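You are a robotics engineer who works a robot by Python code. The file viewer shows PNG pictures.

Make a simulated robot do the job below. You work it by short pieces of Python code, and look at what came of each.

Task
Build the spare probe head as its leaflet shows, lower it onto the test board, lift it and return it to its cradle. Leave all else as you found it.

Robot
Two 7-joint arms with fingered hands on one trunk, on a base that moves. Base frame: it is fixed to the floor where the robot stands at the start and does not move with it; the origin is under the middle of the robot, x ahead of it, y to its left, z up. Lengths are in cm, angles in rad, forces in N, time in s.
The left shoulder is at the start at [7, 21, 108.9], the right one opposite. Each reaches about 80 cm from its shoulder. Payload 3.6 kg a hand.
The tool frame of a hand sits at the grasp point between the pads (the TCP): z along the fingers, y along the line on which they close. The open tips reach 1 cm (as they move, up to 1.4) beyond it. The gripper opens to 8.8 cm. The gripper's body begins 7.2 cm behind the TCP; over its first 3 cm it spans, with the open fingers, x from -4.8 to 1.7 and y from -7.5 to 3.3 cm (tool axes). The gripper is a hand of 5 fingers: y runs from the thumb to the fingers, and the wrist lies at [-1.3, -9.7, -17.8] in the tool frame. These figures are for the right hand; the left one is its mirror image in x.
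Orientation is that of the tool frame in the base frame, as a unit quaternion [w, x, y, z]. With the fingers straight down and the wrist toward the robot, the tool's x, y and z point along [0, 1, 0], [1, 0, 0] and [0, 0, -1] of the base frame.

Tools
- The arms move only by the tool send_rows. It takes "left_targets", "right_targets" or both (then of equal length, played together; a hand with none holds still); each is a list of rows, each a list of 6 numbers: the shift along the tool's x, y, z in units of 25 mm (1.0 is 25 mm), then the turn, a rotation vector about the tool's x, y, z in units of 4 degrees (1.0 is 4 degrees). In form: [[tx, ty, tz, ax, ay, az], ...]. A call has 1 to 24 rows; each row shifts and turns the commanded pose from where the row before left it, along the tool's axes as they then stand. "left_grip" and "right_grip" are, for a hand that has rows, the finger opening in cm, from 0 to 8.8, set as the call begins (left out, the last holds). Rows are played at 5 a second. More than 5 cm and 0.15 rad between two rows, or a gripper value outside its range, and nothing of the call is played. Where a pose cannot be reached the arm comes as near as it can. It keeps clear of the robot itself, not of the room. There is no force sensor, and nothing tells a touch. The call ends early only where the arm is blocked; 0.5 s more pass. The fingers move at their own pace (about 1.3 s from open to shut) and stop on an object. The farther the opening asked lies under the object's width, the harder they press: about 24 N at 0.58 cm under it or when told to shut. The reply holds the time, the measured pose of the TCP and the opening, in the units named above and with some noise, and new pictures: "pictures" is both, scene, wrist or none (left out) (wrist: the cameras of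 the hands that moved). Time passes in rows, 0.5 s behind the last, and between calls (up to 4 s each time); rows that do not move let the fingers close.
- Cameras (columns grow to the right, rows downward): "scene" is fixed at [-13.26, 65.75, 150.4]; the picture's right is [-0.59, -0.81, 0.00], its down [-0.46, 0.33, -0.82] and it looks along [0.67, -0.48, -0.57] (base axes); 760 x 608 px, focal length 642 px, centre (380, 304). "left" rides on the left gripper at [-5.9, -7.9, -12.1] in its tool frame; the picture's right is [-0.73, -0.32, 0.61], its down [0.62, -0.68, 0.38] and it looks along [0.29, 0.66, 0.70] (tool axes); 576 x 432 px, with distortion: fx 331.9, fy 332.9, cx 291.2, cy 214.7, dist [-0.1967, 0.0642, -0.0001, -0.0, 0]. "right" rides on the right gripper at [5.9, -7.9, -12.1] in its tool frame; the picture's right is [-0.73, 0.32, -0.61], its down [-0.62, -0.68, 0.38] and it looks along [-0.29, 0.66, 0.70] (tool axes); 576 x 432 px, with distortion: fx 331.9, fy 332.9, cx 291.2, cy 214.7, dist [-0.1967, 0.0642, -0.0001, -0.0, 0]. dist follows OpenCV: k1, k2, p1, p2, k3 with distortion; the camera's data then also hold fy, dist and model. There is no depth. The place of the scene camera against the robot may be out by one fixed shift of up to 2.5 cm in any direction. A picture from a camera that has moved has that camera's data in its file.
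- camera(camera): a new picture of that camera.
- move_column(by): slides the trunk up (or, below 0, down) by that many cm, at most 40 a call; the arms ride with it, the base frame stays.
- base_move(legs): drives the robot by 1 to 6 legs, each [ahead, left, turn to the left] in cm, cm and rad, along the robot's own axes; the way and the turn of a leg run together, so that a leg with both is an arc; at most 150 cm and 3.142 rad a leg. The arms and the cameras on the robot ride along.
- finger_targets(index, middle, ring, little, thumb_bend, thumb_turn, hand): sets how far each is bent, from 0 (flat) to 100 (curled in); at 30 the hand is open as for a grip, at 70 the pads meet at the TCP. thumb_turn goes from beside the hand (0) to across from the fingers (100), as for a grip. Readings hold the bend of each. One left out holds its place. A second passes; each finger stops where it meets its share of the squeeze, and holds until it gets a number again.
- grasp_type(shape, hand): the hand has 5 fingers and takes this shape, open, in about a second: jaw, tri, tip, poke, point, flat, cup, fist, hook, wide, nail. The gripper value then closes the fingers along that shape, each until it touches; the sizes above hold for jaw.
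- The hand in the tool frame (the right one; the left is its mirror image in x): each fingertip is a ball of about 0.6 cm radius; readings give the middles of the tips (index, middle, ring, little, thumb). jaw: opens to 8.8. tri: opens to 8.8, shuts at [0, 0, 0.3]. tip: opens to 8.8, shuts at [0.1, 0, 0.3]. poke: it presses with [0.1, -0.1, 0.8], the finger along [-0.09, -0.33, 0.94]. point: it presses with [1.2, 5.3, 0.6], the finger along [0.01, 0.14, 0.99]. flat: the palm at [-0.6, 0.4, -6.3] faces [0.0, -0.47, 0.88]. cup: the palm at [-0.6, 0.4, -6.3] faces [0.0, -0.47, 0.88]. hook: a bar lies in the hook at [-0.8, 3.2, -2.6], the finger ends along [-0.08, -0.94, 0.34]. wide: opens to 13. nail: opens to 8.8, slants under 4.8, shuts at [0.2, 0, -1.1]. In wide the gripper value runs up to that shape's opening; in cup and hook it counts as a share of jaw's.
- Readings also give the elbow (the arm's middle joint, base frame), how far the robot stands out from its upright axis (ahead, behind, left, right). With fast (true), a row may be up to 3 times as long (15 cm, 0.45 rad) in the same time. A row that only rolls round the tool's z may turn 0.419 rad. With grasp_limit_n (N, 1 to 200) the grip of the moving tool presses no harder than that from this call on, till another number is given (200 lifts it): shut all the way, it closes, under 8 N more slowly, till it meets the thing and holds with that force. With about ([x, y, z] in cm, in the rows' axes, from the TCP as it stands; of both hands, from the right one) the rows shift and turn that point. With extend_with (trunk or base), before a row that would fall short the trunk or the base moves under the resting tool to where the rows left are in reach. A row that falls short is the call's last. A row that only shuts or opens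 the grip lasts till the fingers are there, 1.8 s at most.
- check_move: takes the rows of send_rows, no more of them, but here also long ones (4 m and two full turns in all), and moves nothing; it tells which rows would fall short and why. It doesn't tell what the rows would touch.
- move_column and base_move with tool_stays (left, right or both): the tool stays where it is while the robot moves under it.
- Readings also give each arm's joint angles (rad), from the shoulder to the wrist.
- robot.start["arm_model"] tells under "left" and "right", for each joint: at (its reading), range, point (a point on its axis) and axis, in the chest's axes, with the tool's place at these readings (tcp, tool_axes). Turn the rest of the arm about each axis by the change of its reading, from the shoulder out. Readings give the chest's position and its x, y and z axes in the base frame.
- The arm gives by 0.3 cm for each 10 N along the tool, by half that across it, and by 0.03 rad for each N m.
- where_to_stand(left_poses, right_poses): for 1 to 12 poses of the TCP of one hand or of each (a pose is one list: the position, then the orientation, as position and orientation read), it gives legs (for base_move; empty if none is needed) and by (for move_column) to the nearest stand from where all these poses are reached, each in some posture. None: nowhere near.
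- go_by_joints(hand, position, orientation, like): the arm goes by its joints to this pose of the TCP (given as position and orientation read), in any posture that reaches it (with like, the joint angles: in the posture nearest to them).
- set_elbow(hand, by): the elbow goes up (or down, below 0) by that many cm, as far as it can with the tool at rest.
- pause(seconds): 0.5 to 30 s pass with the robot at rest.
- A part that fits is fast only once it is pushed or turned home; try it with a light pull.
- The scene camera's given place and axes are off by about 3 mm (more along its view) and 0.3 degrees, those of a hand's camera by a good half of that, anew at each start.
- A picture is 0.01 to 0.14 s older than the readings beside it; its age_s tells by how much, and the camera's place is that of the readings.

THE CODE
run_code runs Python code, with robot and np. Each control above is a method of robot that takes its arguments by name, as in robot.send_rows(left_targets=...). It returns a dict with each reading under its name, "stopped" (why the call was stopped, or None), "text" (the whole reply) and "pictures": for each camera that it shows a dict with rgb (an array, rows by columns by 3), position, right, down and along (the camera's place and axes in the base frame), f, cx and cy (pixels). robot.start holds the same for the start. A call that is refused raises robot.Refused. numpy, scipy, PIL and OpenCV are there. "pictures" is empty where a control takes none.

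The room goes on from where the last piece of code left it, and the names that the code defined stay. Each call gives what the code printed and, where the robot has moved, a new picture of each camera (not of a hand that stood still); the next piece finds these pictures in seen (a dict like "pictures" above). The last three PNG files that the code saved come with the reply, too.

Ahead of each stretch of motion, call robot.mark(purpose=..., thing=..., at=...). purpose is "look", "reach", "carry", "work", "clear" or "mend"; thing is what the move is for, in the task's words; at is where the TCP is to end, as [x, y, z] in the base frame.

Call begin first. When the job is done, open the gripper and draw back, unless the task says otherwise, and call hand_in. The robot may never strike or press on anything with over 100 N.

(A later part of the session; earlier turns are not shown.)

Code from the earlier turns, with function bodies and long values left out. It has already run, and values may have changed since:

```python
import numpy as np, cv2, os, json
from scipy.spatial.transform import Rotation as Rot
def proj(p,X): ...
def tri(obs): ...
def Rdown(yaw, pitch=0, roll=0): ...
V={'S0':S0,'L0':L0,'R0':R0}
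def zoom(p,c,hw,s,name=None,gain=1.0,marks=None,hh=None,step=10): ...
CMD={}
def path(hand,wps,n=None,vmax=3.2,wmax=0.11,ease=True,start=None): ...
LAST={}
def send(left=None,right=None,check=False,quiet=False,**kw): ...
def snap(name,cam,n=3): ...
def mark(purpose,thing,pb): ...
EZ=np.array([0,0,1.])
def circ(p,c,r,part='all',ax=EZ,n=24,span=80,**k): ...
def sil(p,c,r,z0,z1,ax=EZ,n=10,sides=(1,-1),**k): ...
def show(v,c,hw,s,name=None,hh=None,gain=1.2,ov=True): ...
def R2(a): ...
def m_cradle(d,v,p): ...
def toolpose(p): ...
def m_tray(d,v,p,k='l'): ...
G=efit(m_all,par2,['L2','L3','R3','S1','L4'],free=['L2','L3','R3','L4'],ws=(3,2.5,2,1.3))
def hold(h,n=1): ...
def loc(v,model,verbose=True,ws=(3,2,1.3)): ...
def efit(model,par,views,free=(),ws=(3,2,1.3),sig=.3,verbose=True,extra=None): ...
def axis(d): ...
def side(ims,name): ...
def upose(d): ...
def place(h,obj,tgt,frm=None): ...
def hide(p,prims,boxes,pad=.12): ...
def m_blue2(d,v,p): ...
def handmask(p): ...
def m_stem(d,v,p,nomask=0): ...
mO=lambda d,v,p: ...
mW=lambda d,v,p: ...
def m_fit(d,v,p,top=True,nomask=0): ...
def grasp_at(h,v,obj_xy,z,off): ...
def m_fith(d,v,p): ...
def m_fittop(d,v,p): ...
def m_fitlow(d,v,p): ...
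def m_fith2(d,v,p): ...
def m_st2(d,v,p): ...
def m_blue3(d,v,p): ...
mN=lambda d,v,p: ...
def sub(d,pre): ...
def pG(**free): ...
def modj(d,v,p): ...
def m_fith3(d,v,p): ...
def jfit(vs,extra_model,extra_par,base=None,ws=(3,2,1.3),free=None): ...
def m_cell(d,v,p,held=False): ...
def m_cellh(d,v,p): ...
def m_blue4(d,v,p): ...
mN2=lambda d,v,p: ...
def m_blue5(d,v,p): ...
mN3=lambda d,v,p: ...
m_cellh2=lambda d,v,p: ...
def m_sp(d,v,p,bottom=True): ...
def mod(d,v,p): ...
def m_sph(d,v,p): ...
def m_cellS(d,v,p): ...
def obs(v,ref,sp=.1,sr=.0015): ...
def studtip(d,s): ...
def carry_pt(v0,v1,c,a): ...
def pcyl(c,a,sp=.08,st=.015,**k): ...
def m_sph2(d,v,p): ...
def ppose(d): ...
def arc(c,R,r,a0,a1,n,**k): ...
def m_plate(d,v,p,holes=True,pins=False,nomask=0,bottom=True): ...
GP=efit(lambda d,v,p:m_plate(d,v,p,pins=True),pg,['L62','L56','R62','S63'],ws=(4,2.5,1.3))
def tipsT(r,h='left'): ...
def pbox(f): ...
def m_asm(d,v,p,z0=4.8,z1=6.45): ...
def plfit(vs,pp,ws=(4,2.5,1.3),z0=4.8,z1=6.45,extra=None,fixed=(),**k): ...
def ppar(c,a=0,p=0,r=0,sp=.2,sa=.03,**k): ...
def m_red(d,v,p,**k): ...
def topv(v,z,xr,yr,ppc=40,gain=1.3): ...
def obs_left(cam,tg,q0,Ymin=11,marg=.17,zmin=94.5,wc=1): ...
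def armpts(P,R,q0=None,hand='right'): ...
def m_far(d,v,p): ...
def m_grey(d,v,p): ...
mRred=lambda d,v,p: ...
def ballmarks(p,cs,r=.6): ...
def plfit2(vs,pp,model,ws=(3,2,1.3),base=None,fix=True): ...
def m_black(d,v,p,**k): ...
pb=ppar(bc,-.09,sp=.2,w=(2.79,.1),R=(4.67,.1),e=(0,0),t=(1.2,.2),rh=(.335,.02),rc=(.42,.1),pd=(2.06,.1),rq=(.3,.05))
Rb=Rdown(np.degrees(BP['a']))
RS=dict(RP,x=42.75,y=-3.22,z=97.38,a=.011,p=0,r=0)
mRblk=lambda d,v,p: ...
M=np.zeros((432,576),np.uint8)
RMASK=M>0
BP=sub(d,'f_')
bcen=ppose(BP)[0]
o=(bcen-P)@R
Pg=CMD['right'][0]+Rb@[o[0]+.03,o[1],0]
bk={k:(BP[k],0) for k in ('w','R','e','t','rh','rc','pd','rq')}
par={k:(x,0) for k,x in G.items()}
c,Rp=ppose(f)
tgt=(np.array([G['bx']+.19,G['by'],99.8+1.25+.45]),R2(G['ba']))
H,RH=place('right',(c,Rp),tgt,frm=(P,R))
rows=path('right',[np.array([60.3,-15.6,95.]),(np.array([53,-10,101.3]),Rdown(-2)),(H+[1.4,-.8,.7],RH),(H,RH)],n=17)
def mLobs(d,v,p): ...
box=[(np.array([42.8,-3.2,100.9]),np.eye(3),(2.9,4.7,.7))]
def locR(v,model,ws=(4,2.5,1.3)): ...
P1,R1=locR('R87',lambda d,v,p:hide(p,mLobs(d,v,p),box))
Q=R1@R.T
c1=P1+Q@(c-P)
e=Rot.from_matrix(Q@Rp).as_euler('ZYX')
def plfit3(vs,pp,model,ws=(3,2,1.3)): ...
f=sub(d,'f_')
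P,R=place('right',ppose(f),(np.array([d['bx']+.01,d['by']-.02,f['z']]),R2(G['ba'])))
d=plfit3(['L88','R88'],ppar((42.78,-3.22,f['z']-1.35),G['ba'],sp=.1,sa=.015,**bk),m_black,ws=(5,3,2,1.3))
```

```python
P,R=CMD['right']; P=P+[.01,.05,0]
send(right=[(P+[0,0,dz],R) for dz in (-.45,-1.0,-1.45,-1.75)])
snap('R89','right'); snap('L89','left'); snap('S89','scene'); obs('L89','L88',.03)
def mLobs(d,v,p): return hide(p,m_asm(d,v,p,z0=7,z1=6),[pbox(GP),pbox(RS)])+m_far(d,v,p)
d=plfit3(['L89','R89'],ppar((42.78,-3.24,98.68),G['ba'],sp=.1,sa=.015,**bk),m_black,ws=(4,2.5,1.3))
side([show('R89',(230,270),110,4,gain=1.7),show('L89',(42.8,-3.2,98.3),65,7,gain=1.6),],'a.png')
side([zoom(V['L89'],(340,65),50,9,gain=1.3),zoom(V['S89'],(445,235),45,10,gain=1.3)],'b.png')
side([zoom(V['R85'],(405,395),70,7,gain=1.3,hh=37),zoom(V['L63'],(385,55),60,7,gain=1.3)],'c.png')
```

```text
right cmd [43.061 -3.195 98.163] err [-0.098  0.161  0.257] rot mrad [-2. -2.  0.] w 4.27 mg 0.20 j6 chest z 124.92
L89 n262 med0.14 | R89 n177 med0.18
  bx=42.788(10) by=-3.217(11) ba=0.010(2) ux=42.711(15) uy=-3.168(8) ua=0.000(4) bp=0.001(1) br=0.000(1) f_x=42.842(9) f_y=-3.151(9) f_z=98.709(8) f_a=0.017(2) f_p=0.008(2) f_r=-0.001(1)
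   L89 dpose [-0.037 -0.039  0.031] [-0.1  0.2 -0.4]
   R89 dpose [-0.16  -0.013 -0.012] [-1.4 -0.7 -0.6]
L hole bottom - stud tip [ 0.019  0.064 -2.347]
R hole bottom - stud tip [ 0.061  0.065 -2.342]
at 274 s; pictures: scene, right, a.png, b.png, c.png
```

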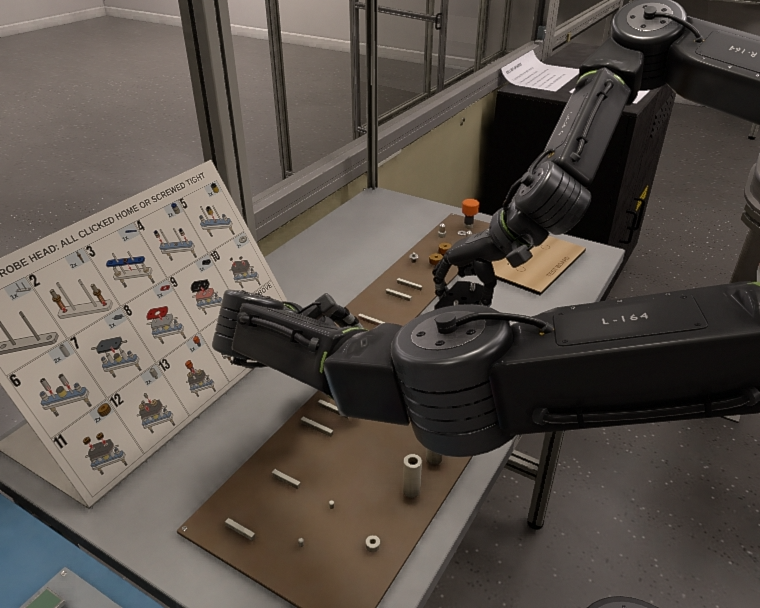

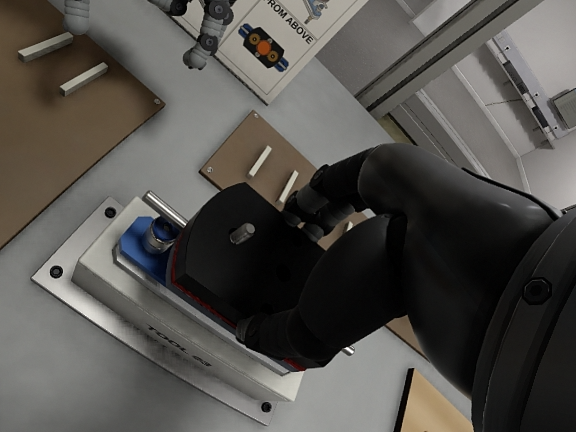

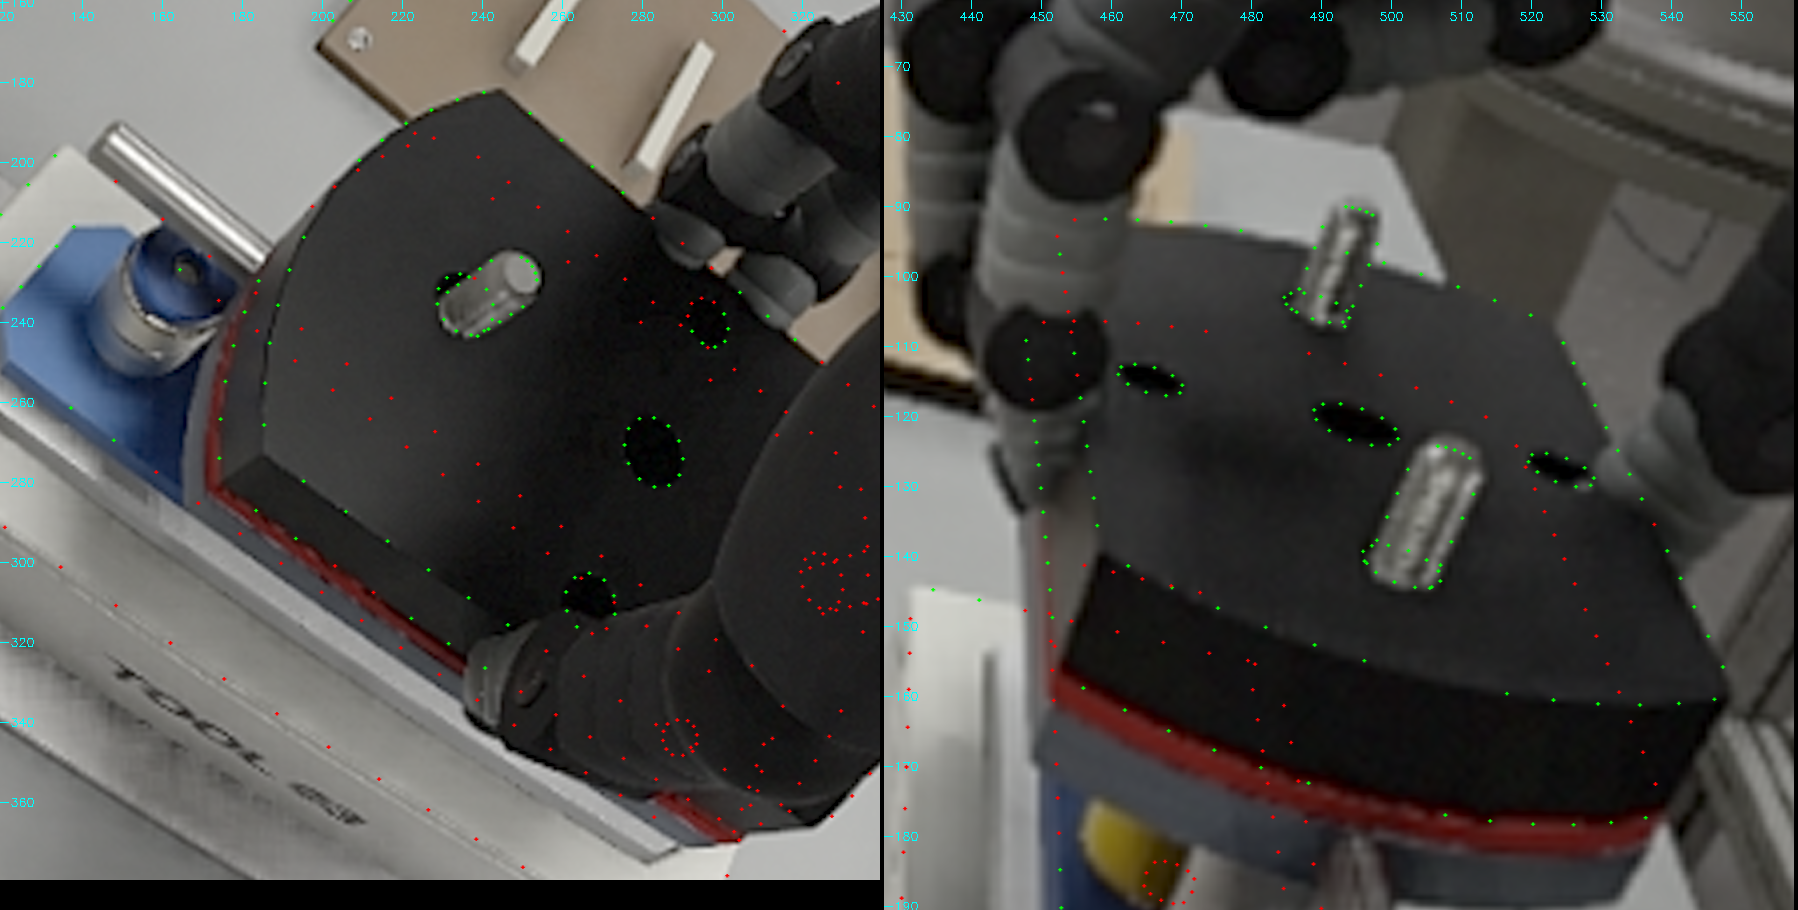

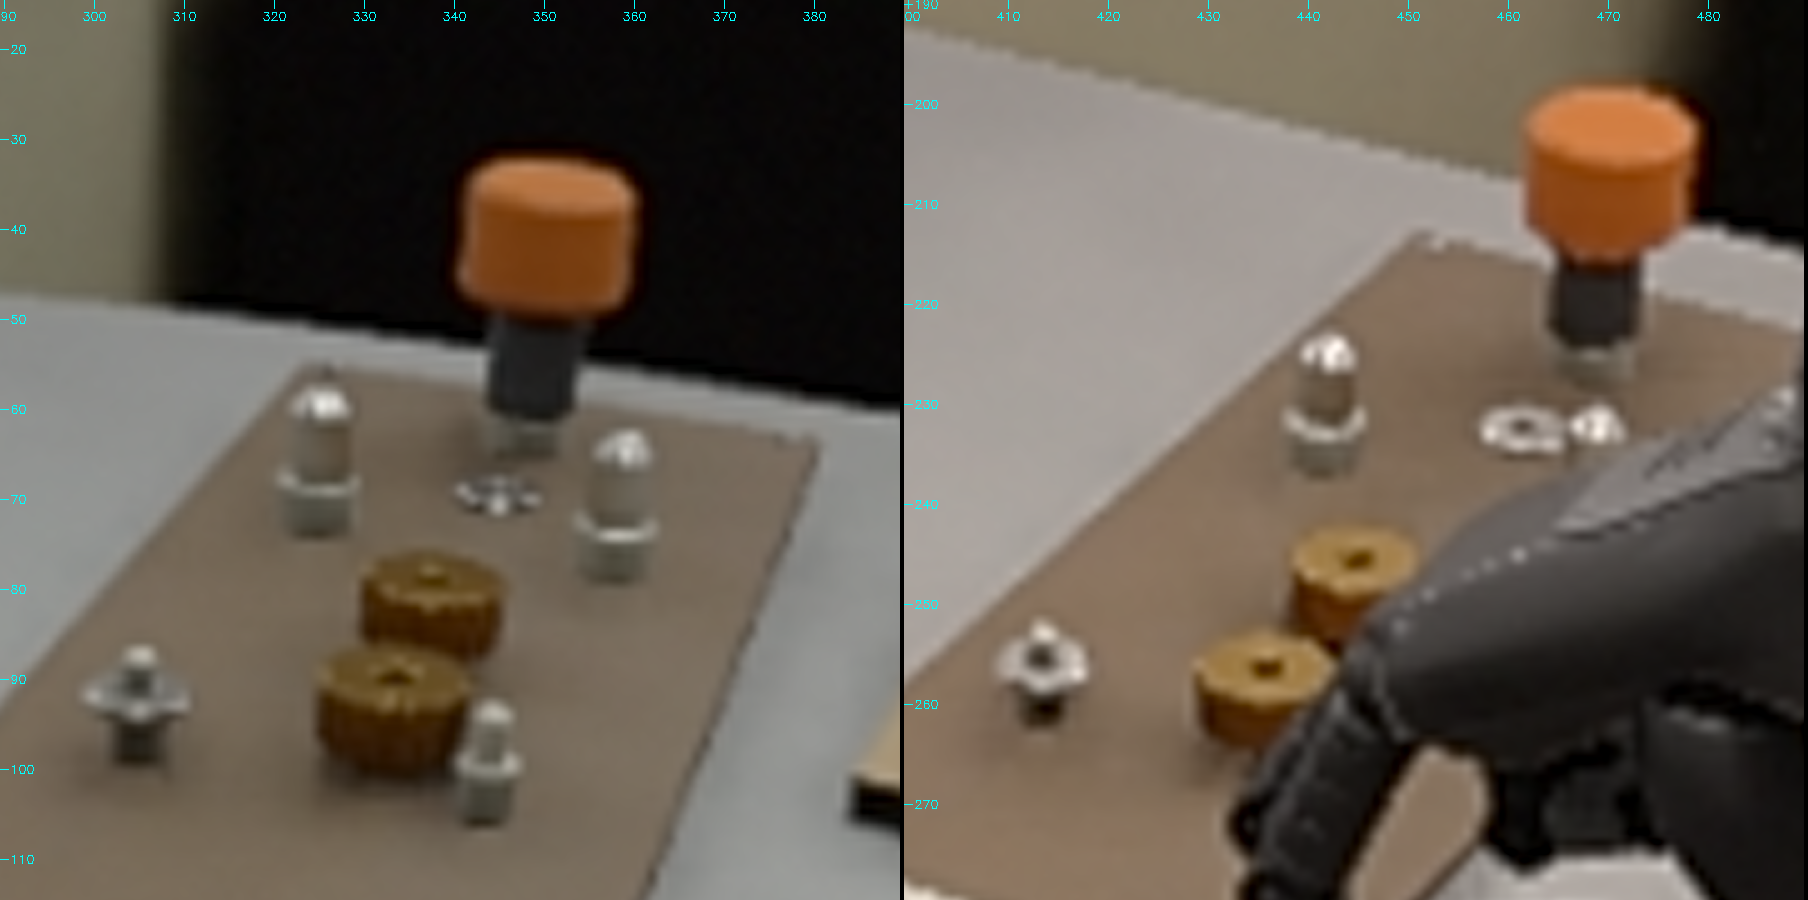

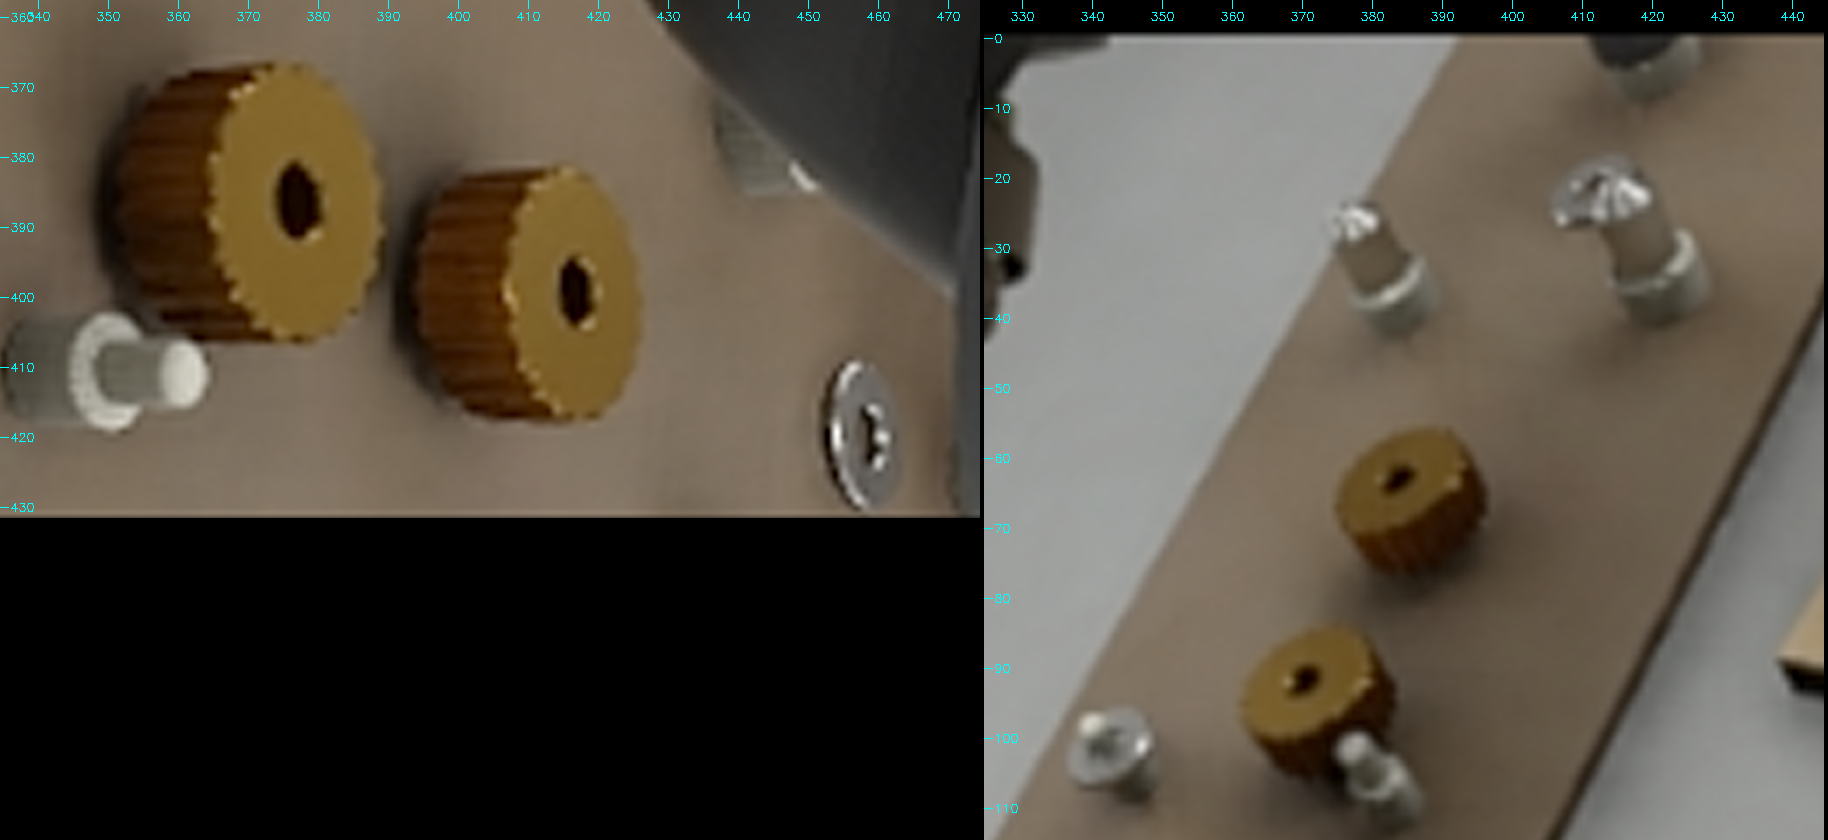

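```python
BS=dict(BP); BS.update({k:d['f_'+k] for k in 'xyza'}); BS.update(p=0,r=0); G.update({k:d[k] for k in ('bx','by','ba')})
L,S,L6,R5=V['L89'],V['S89'],V['L63'],V['R85']
pts={'w1':[(L,(304.7,91.8)),(S,(413.4,256.2)),(L6,(342.7,101.5))],
'w1peg':[(L,(305.2,87.5)),(S,(413.6,252.7)),(L6,(340,98))],
'w2':[(L,(345,69.4)),(S,(461.5,232.5)),(R5,(458.2,419.8))],
'n1':[(L,(333.4,90)),(S,(435.8,256.5)),(L6,(370.5,91.7)),(R5,(377,386.3))],
'n2':[(L,(337.7,78.7)),(S,(444.8,245.5)),(L6,(383.6,63)),(R5,(416.9,399.3))],
'peg2':[(L,(344.5,93.7)),(L6,(377.3,101.5)),(R5,(360.7,411))],
'p1':[(L,(325.5,57.5)),(S,(442.3,222.8)),(L6,(376.3,24))],
'p2':[(L,(359.3,62.3)),(S,(469.2,230)),(L6,(414,19.5))],
'knob':[(L,(350.8,35.3)),(S,(470.3,202.2))]}
PT={}
for k,o in pts.items():
    PT[k],e=tri(o); print(k,PT[k],e)
def m_wash(d,v,p,part='all'):
    c=np.array([d['x'],d['y'],d['z']]); a=axis(d); k=dict(nomask=1)
    return [circ(p,c,d['r'],'back',ax=a,n=10,span=90,**k),circ(p,c-a*d['t'],d['r'],'front',ax=a,n=10,span=80,**k)]
W2=efit(m_wash,pcyl(PT['w2'],EZ,.15,0,r=(.85,.1),t=(.15,.04)),['L89','S89','R85','R86'],ws=(2,1.3))
W1=efit(m_wash,pcyl(PT['w1'],EZ,.15,0,r=(.85,.1),t=(.15,.04)),['L89','S89','L63','L64','L65'],ws=(2,1.3))
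side([show('L89',PT['w1'],14,16),show('S89',PT['w1'],14,16),show('L64',PT['w1'],14,16),show('R85',PT['w2'],14,16)],'a.png')
```

```text
w1 [ 63.462 -26.136  87.769] [array([0.2, 0.1]), array([-0.1,  0.1]), array([-0.1, -0.2])]
w1peg [ 63.432 -26.14   88.501] [array([ 0. , -0.2]), array([-0. ,  0.3]), array([-0.1, -0.2])]
w2 [ 60.471 -41.202  86.79 ] [array([-0., -0.]), array([-0. ,  0.2]), array([0.5, 0. ])]
n1 [ 59.446 -27.644  88.175] [array([ 0. , -0.2]), array([-0. ,  0.1]), array([0.1, 0.1]), array([ 0.2, -0.1])]
n2 [ 59.852 -32.191  88.256] [array([0.1, 0. ]), array([-0.1,  0.1]), array([-0., -0.]), array([ 0.3, -0. ])]
peg2 [ 57.425 -26.104  88.507] [array([0. , 0.1]), array([-0.1, -0.1]), array([0.1, 0.1])]
p1 [ 63.574 -38.212  89.481] [array([ 0.1, -0.1]), array([-0.1,  0.3]), array([-0.1, -0.4])]
p2 [ 57.585 -38.215  89.55 ] [array([-0.1, -0.3]), array([-0.1,  0.1]), array([0.3, 0.1])]
knob [ 60.669 -44.853  92.176] [array([0.1, 0.1]), array([-0.1, -0.1])]
L89 n20 med0.33 | S89 n20 med0.35 | R85 n16 med0.14 | R86 n14 med0.25
  x=60.493(24) y=-41.176(81) z=86.837(42) r=0.852(15) t=0.112(22)
L89 n20 med0.27 | S89 n20 med0.19 | L63 n20 med0.14 | L64 n20 med0.26 | L65 n20 med0.23
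  x=63.468(20) y=-26.126(17) z=87.949(22) r=0.814(10) t=0.170(22)
at 274 s; pictures: a.png
```

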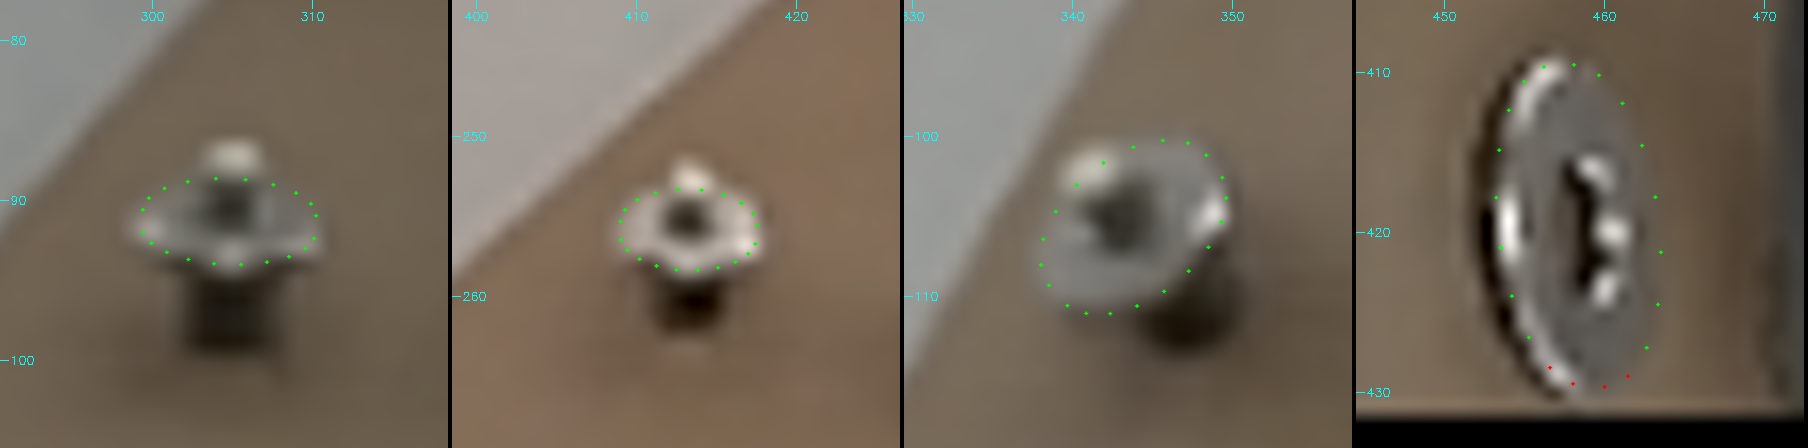

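```python
P,R=CMD['right']; Rw=Rdown(0); w1=np.array([63.463,-26.13,87.92])
H=np.r_[w1[:2],90.3]+[.17,-.08,0]
P1=P+[0,0,.9]
mark('clear','black plate',P1+[0,0,2])
send(right=[(P+[0,0,.2],R),(P1,R),(P1+[0,0,1.1],R),(P1+[.3,-.3,2.2],R)],right_grip=6.3,quiet=True)
mark('reach','first washer',H)
rows=path('right',[(np.array([47,-7.5,101.5]),Rw),np.array([62.3,-24.8,93.5]),H],n=15)
send(right=rows,right_grip=2.9)
snap('R90','right'); snap('L90','left'); snap('S90','scene'); obs('L90','L89',.05)
d=plfit3(['L90'],ppar((BS['x'],BS['y'],98.70),BS['a'],sp=.05,sa=.01,**bk),m_black)
side([zoom(V['R90'],(270,280),80,5,gain=1.4,marks=[proj(V['R90'],w1)]),show('L90',(42.8,-3.2,98.3),65,7,gain=1.6),],'a.png')
```

```text
right cmd [ 63.633 -26.21   90.3  ] err [-0.015 -0.012  0.13 ] rot mrad [-1. -3.  4.] w 2.77 mg 0.45 j3 chest z 125.21
L90 n277 med0.15
  bx=42.783(11) by=-3.213(14) ba=0.010(2) ux=42.710(15) uy=-3.193(16) ua=0.001(4) bp=-0.000(1) br=-0.000(1) f_x=42.855(13) f_y=-3.084(27) f_z=98.754(16) f_a=0.009(2) f_p=0.002(2) f_r=0.003(1)
   L90 dpose [ 0.042 -0.039  0.01 ] [ 1.2 -0.4  0.3]
L hole bottom - stud tip [ 0.073  0.132 -2.288]
R hole bottom - stud tip [ 0.068  0.131 -2.309]
at 279 s; pictures: scene, right, a.png
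```

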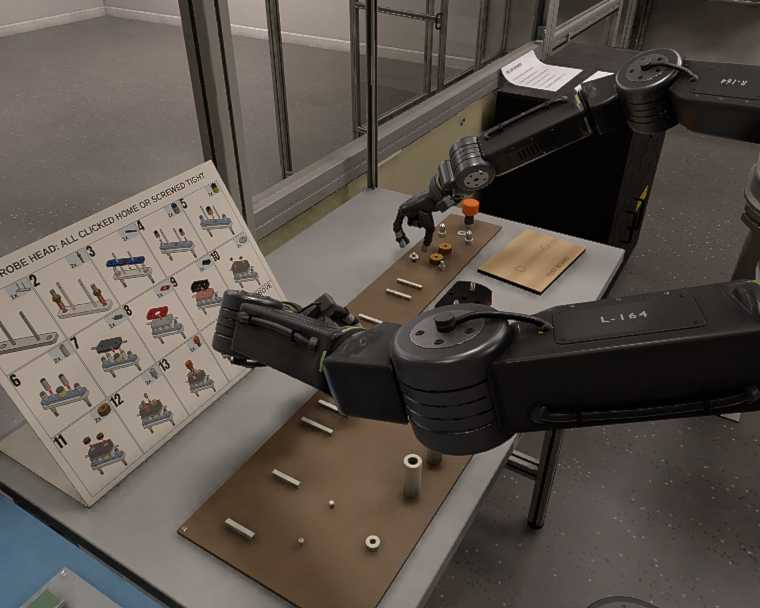

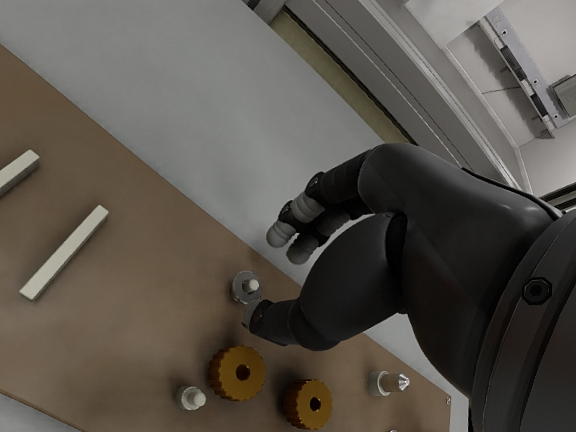

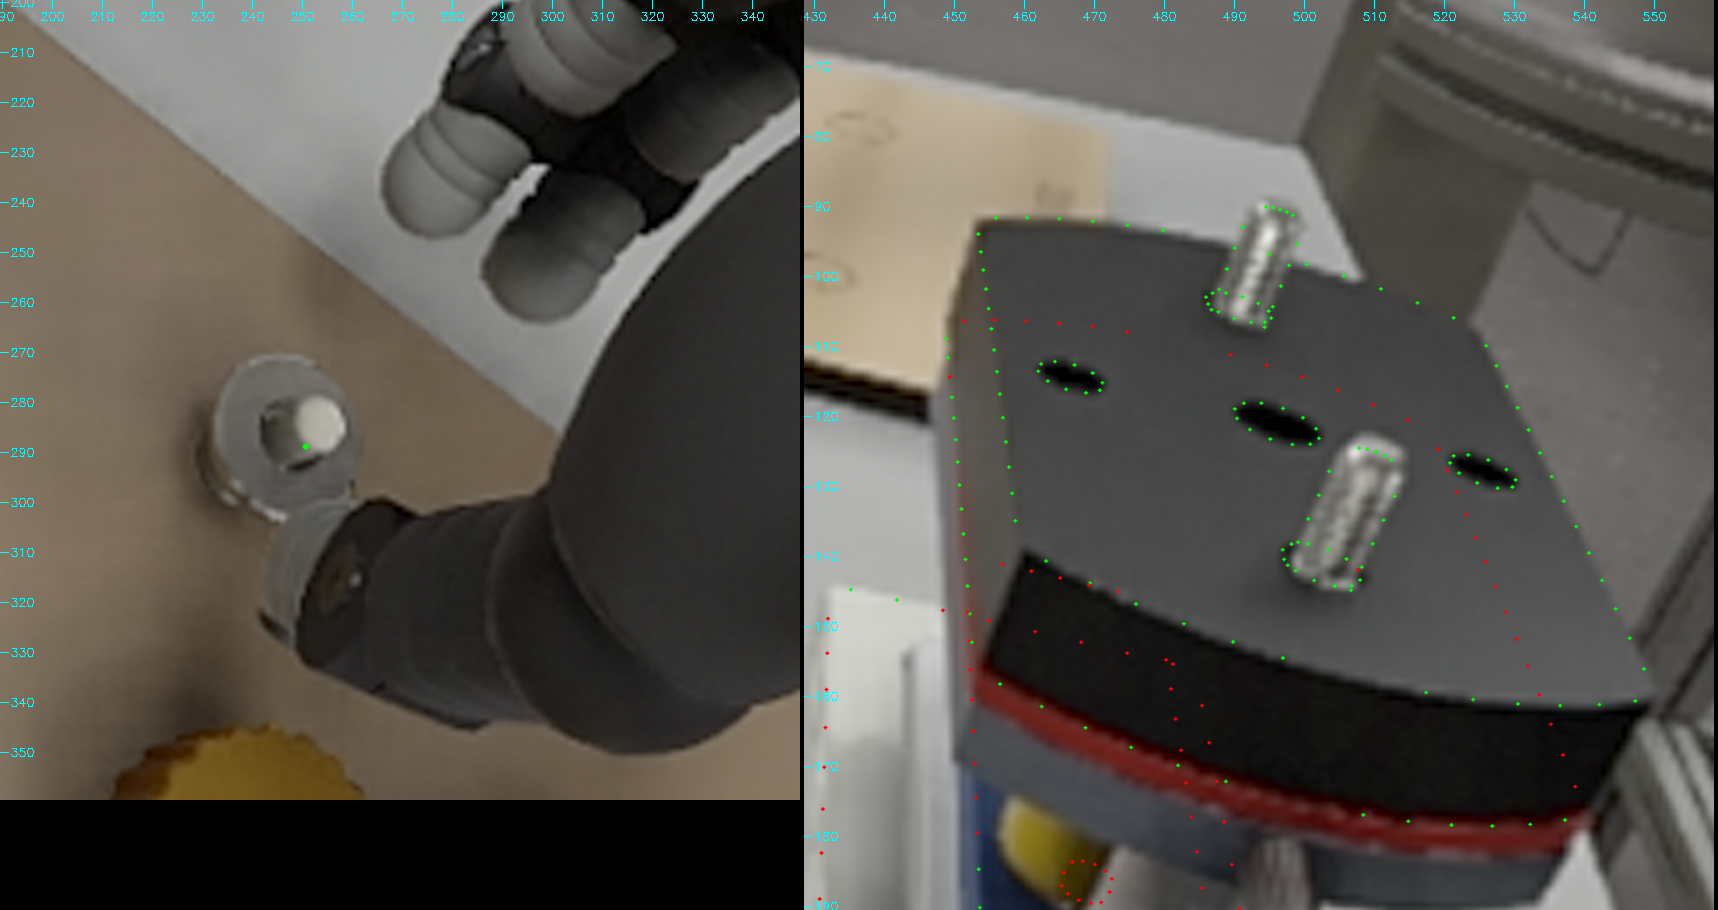

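```python
def m_nut(d,v,p,hole=True,nomask=0):
    c=np.array([d['x'],d['y'],d['z']]); a=axis(d); k=dict(nomask=nomask)
    o=[circ(p,c,d['r'],ax=a,n=24,**k),sil(p,c,d['r'],-d['h']+.15,-.15,ax=a,n=4,**k),circ(p,c-a*d['h'],d['r'],'front',ax=a,n=9,span=70,wt=.5,**k)]
    if hole: o.append(circ(p,c,d['ri'],ax=a,n=10,**k))
    return o
par={k:(x,0) for k,x in G.items()}
par.update({'n_'+k:v for k,v in pcyl(PT['n1'],EZ,.15,0,r=(1.25,.1),h=(1.3,.3),ri=(.3,.05)).items()})
par.update(m_x=(PT['n2'][0],.15),m_y=(PT['n2'][1],.15)); par.update({'w_'+k:v for k,v in pcyl(w1,EZ,.15,0,r=(.83,.05),t=(.16,.04)).items()})
def mod(d,v,p):
    n=sub(d,'n_'); o=m_nut(n,v,p)+m_nut(dict(n,**sub(d,'m_')),v,p)
    if v!='R85': o+=m_wash(sub(d,'w_'),v,p)
    if p['cam']=='right': o+=m_far(d,v,p)
    return o
V['R90']['mask']=handmask(V['R90']); V['R90']['sp']=.1
d=efit(mod,par,['R90','R85','L89','S89','L63','L64'],free=['R90'],ws=(5,3,2,1.3))
N1=sub(d,'n_'); N2=dict(N1,**sub(d,'m_')); W1=sub(d,'w_'); w1=np.array([W1[k] for k in 'xyz'])
P,R=toolpose(V['R90']); print(P,P-CMD['right'][0],(w1-P)@R,LAST['right_fingertips'])
side([show('R90',(270,350),85,5,gain=1.4),show('R85',(390,390),45,7,gain=1.4)],'a.png')
```

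```text
R90 n124 med0.43 | R85 n114 med0.30 | L89 n117 med0.22 | S89 n121 med0.23 | L63 n121 med0.21 | L64 n118 med0.33
  n_x=59.435(6) n_y=-27.594(8) n_z=88.217(7) n_r=1.275(2) n_h=1.071(14) n_ri=0.338(4) m_x=59.858(6) m_y=-32.217(10) w_x=63.415(13) w_y=-26.069(13) w_z=87.987(20) w_r=0.821(7) w_t=0.169(21)
   R90 dpose [-0.039 -0.114  0.053] [ 0.   0.1 -1. ]
[ 63.554 -26.243  90.366] [-0.079 -0.033  0.066] [ 0.18  -0.145  2.379] [[0.67, 1.96, 0.37], [-0.67, 2.03, 0.3], [-2.05, -0.62, -4.6], [-2.97, -0.67, -5.17], [-0.08, -2.12, 0.3]]
at 279 s; pictures: a.png
```

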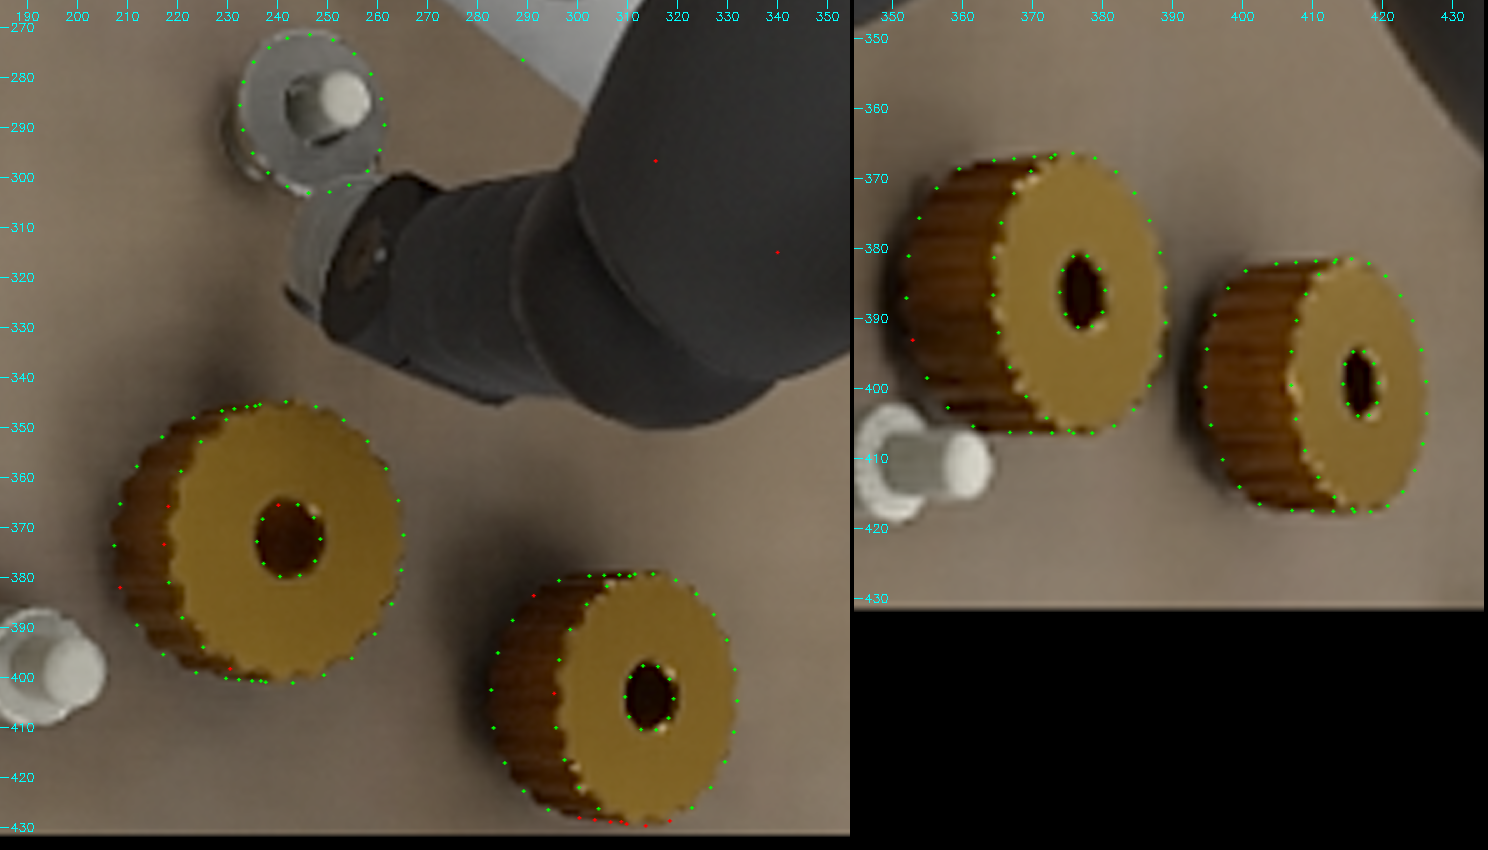

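```python
Pg=CMD['right'][0]+np.array([-.13,.18,-2.1])
mark('reach','first washer',Pg)
send(right=path('right',[Pg],n=4),right_grip=2.5)
snap('R91','right'); snap('L91','left'); obs('L91','L90',.05)
def mLobs(d,v,p): return hide(p,m_asm(d,v,p,z0=7,z1=6),[pbox(GP),pbox(RS),pbox(BS)])+m_far(d,v,p)+m_black(BS,v,p)
BS.update(x=42.85,y=-3.14,z=98.72,a=.01)
loc('L91',mLobs,False)
mRw=lambda d,v,p:m_far(d,v,p)+m_nut(N1,v,p)+m_nut(N2,v,p)+m_wash(W1,v,p)
P,R=loc('R91',mRw,ws=(4,2.5,1.3)); print((w1-P)@R,LAST['right_fingertips'])
tb=[P+R@np.array(LAST['right_fingertips'][i]) for i in (0,1,4)]
side([zoom(V['R91'],(280,280),60,7,gain=1.4,marks=ballmarks(V['R91'],tb)),zoom(V['L91'],(305,85),30,14,gain=1.4,marks=ballmarks(V['L91'],tb))],'a.png')
```

```text
right cmd [ 63.503 -26.03   88.2  ] err [-0.085  0.108  0.11 ] rot mrad [-1. -3.  4.] w 2.45 mg 0.46 j3 chest z 125.21
R91 n112 med0.39
   R91 dpose [-0.017 -0.035  0.068] [-1.6  2.  -3.9]
   tool [ 63.39  -26.052  88.414] -cmd [-0.113 -0.022  0.214] [-2.6 -0.1  0.2]
[-0.016  0.025  0.427] [[0.69, 1.79, 0.37], [-0.69, 1.79, 0.27], [-2.07, -0.62, -4.71], [-2.97, -0.67, -5.17], [-0.05, -1.9, 0.29]]
at 281 s; pictures: scene, right, a.png
```

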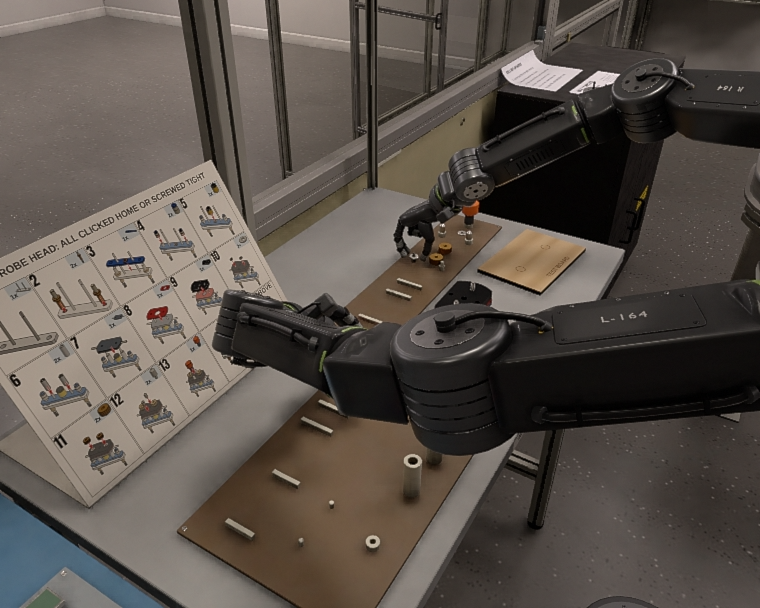

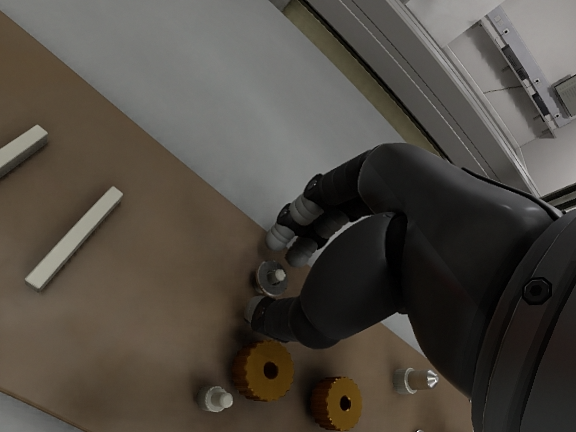

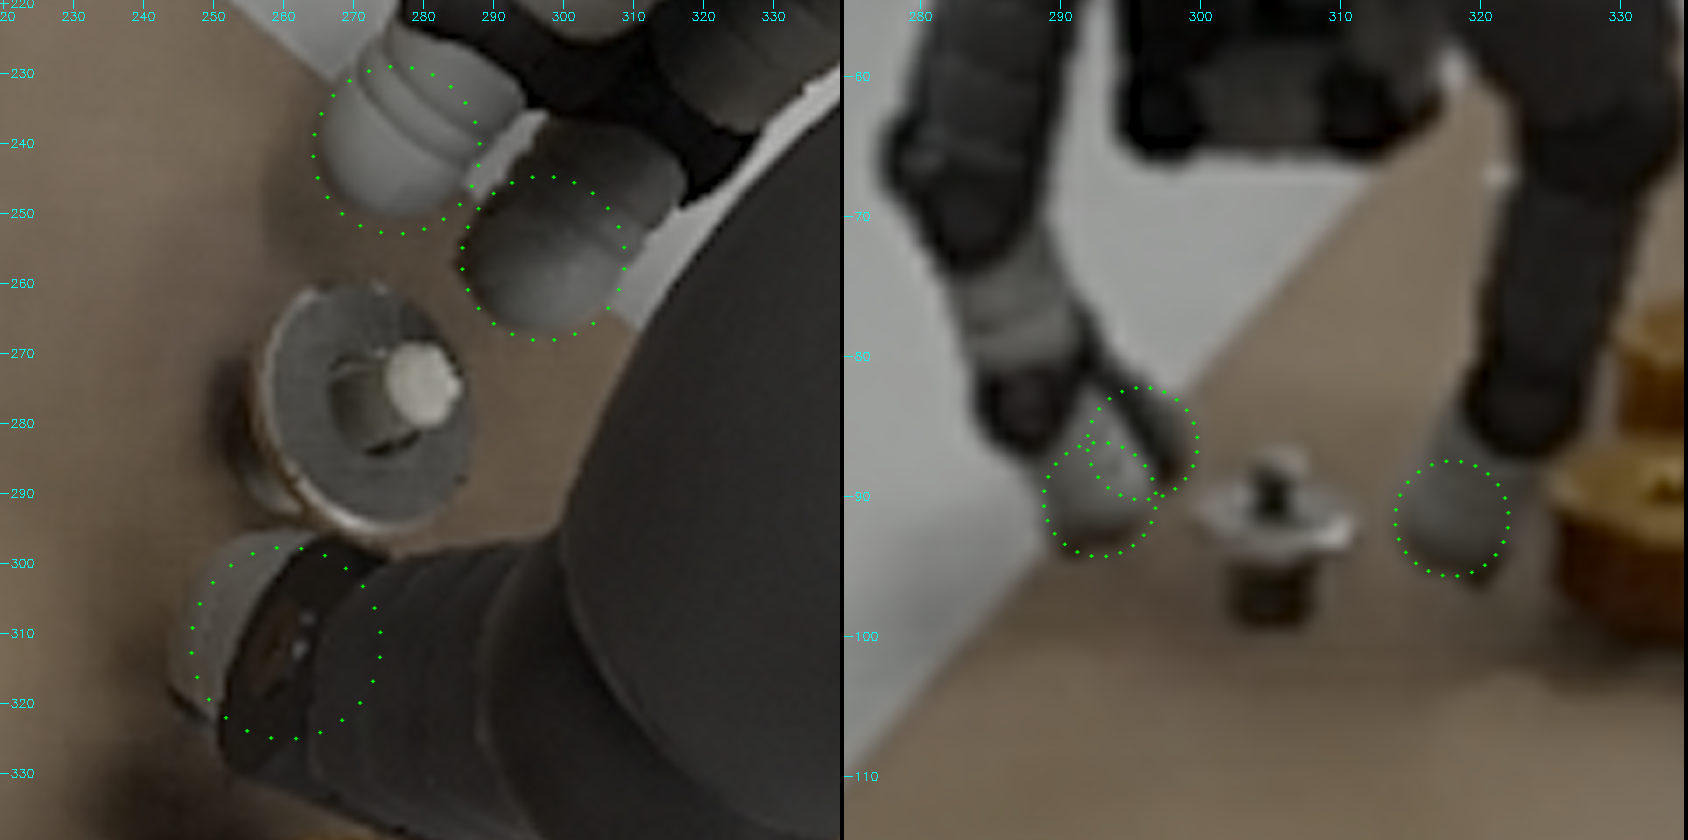

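```python
Pg=CMD['right'][0]+[0,0,-.2]
send(right=[(Pg,Rw)]*5,right_grip=.95,grasp_limit_n=7)
mark('carry','first washer onto the left stud',(42.8,-.4,99.7))
send(right=[(Pg+[0,0,dz],Rw) for dz in (.3,.8,1.5,2.3)])
snap('R92','right'); snap('L92','left'); obs('L92','L91',.05)
side([zoom(V['R92'],(280,280),60,7,gain=1.4),zoom(V['L92'],(305,78),30,14,gain=1.4)],'a.png'); print(LAST['right_fingertips'])
```

```text
right cmd [ 63.503 -26.03   88.   ] err [0.133 0.007 0.38 ] rot mrad [-1. -3.  4.] w 1.27 mg 0.46 j3 chest z 125.24
right cmd [ 63.503 -26.03   90.3  ] err [-0.048  0.223  0.03 ] rot mrad [-1. -3.  4.] w 0.72 mg 0.41 j3 chest z 124.74
[[0.78, 0.95, 0.42], [-0.71, 1.11, 0.33], [-2.06, -0.59, -4.7], [-3.11, -0.7, -5.26], [0.03, -1.14, 0.32]]
at 284 s; pictures: scene, right, a.png
```

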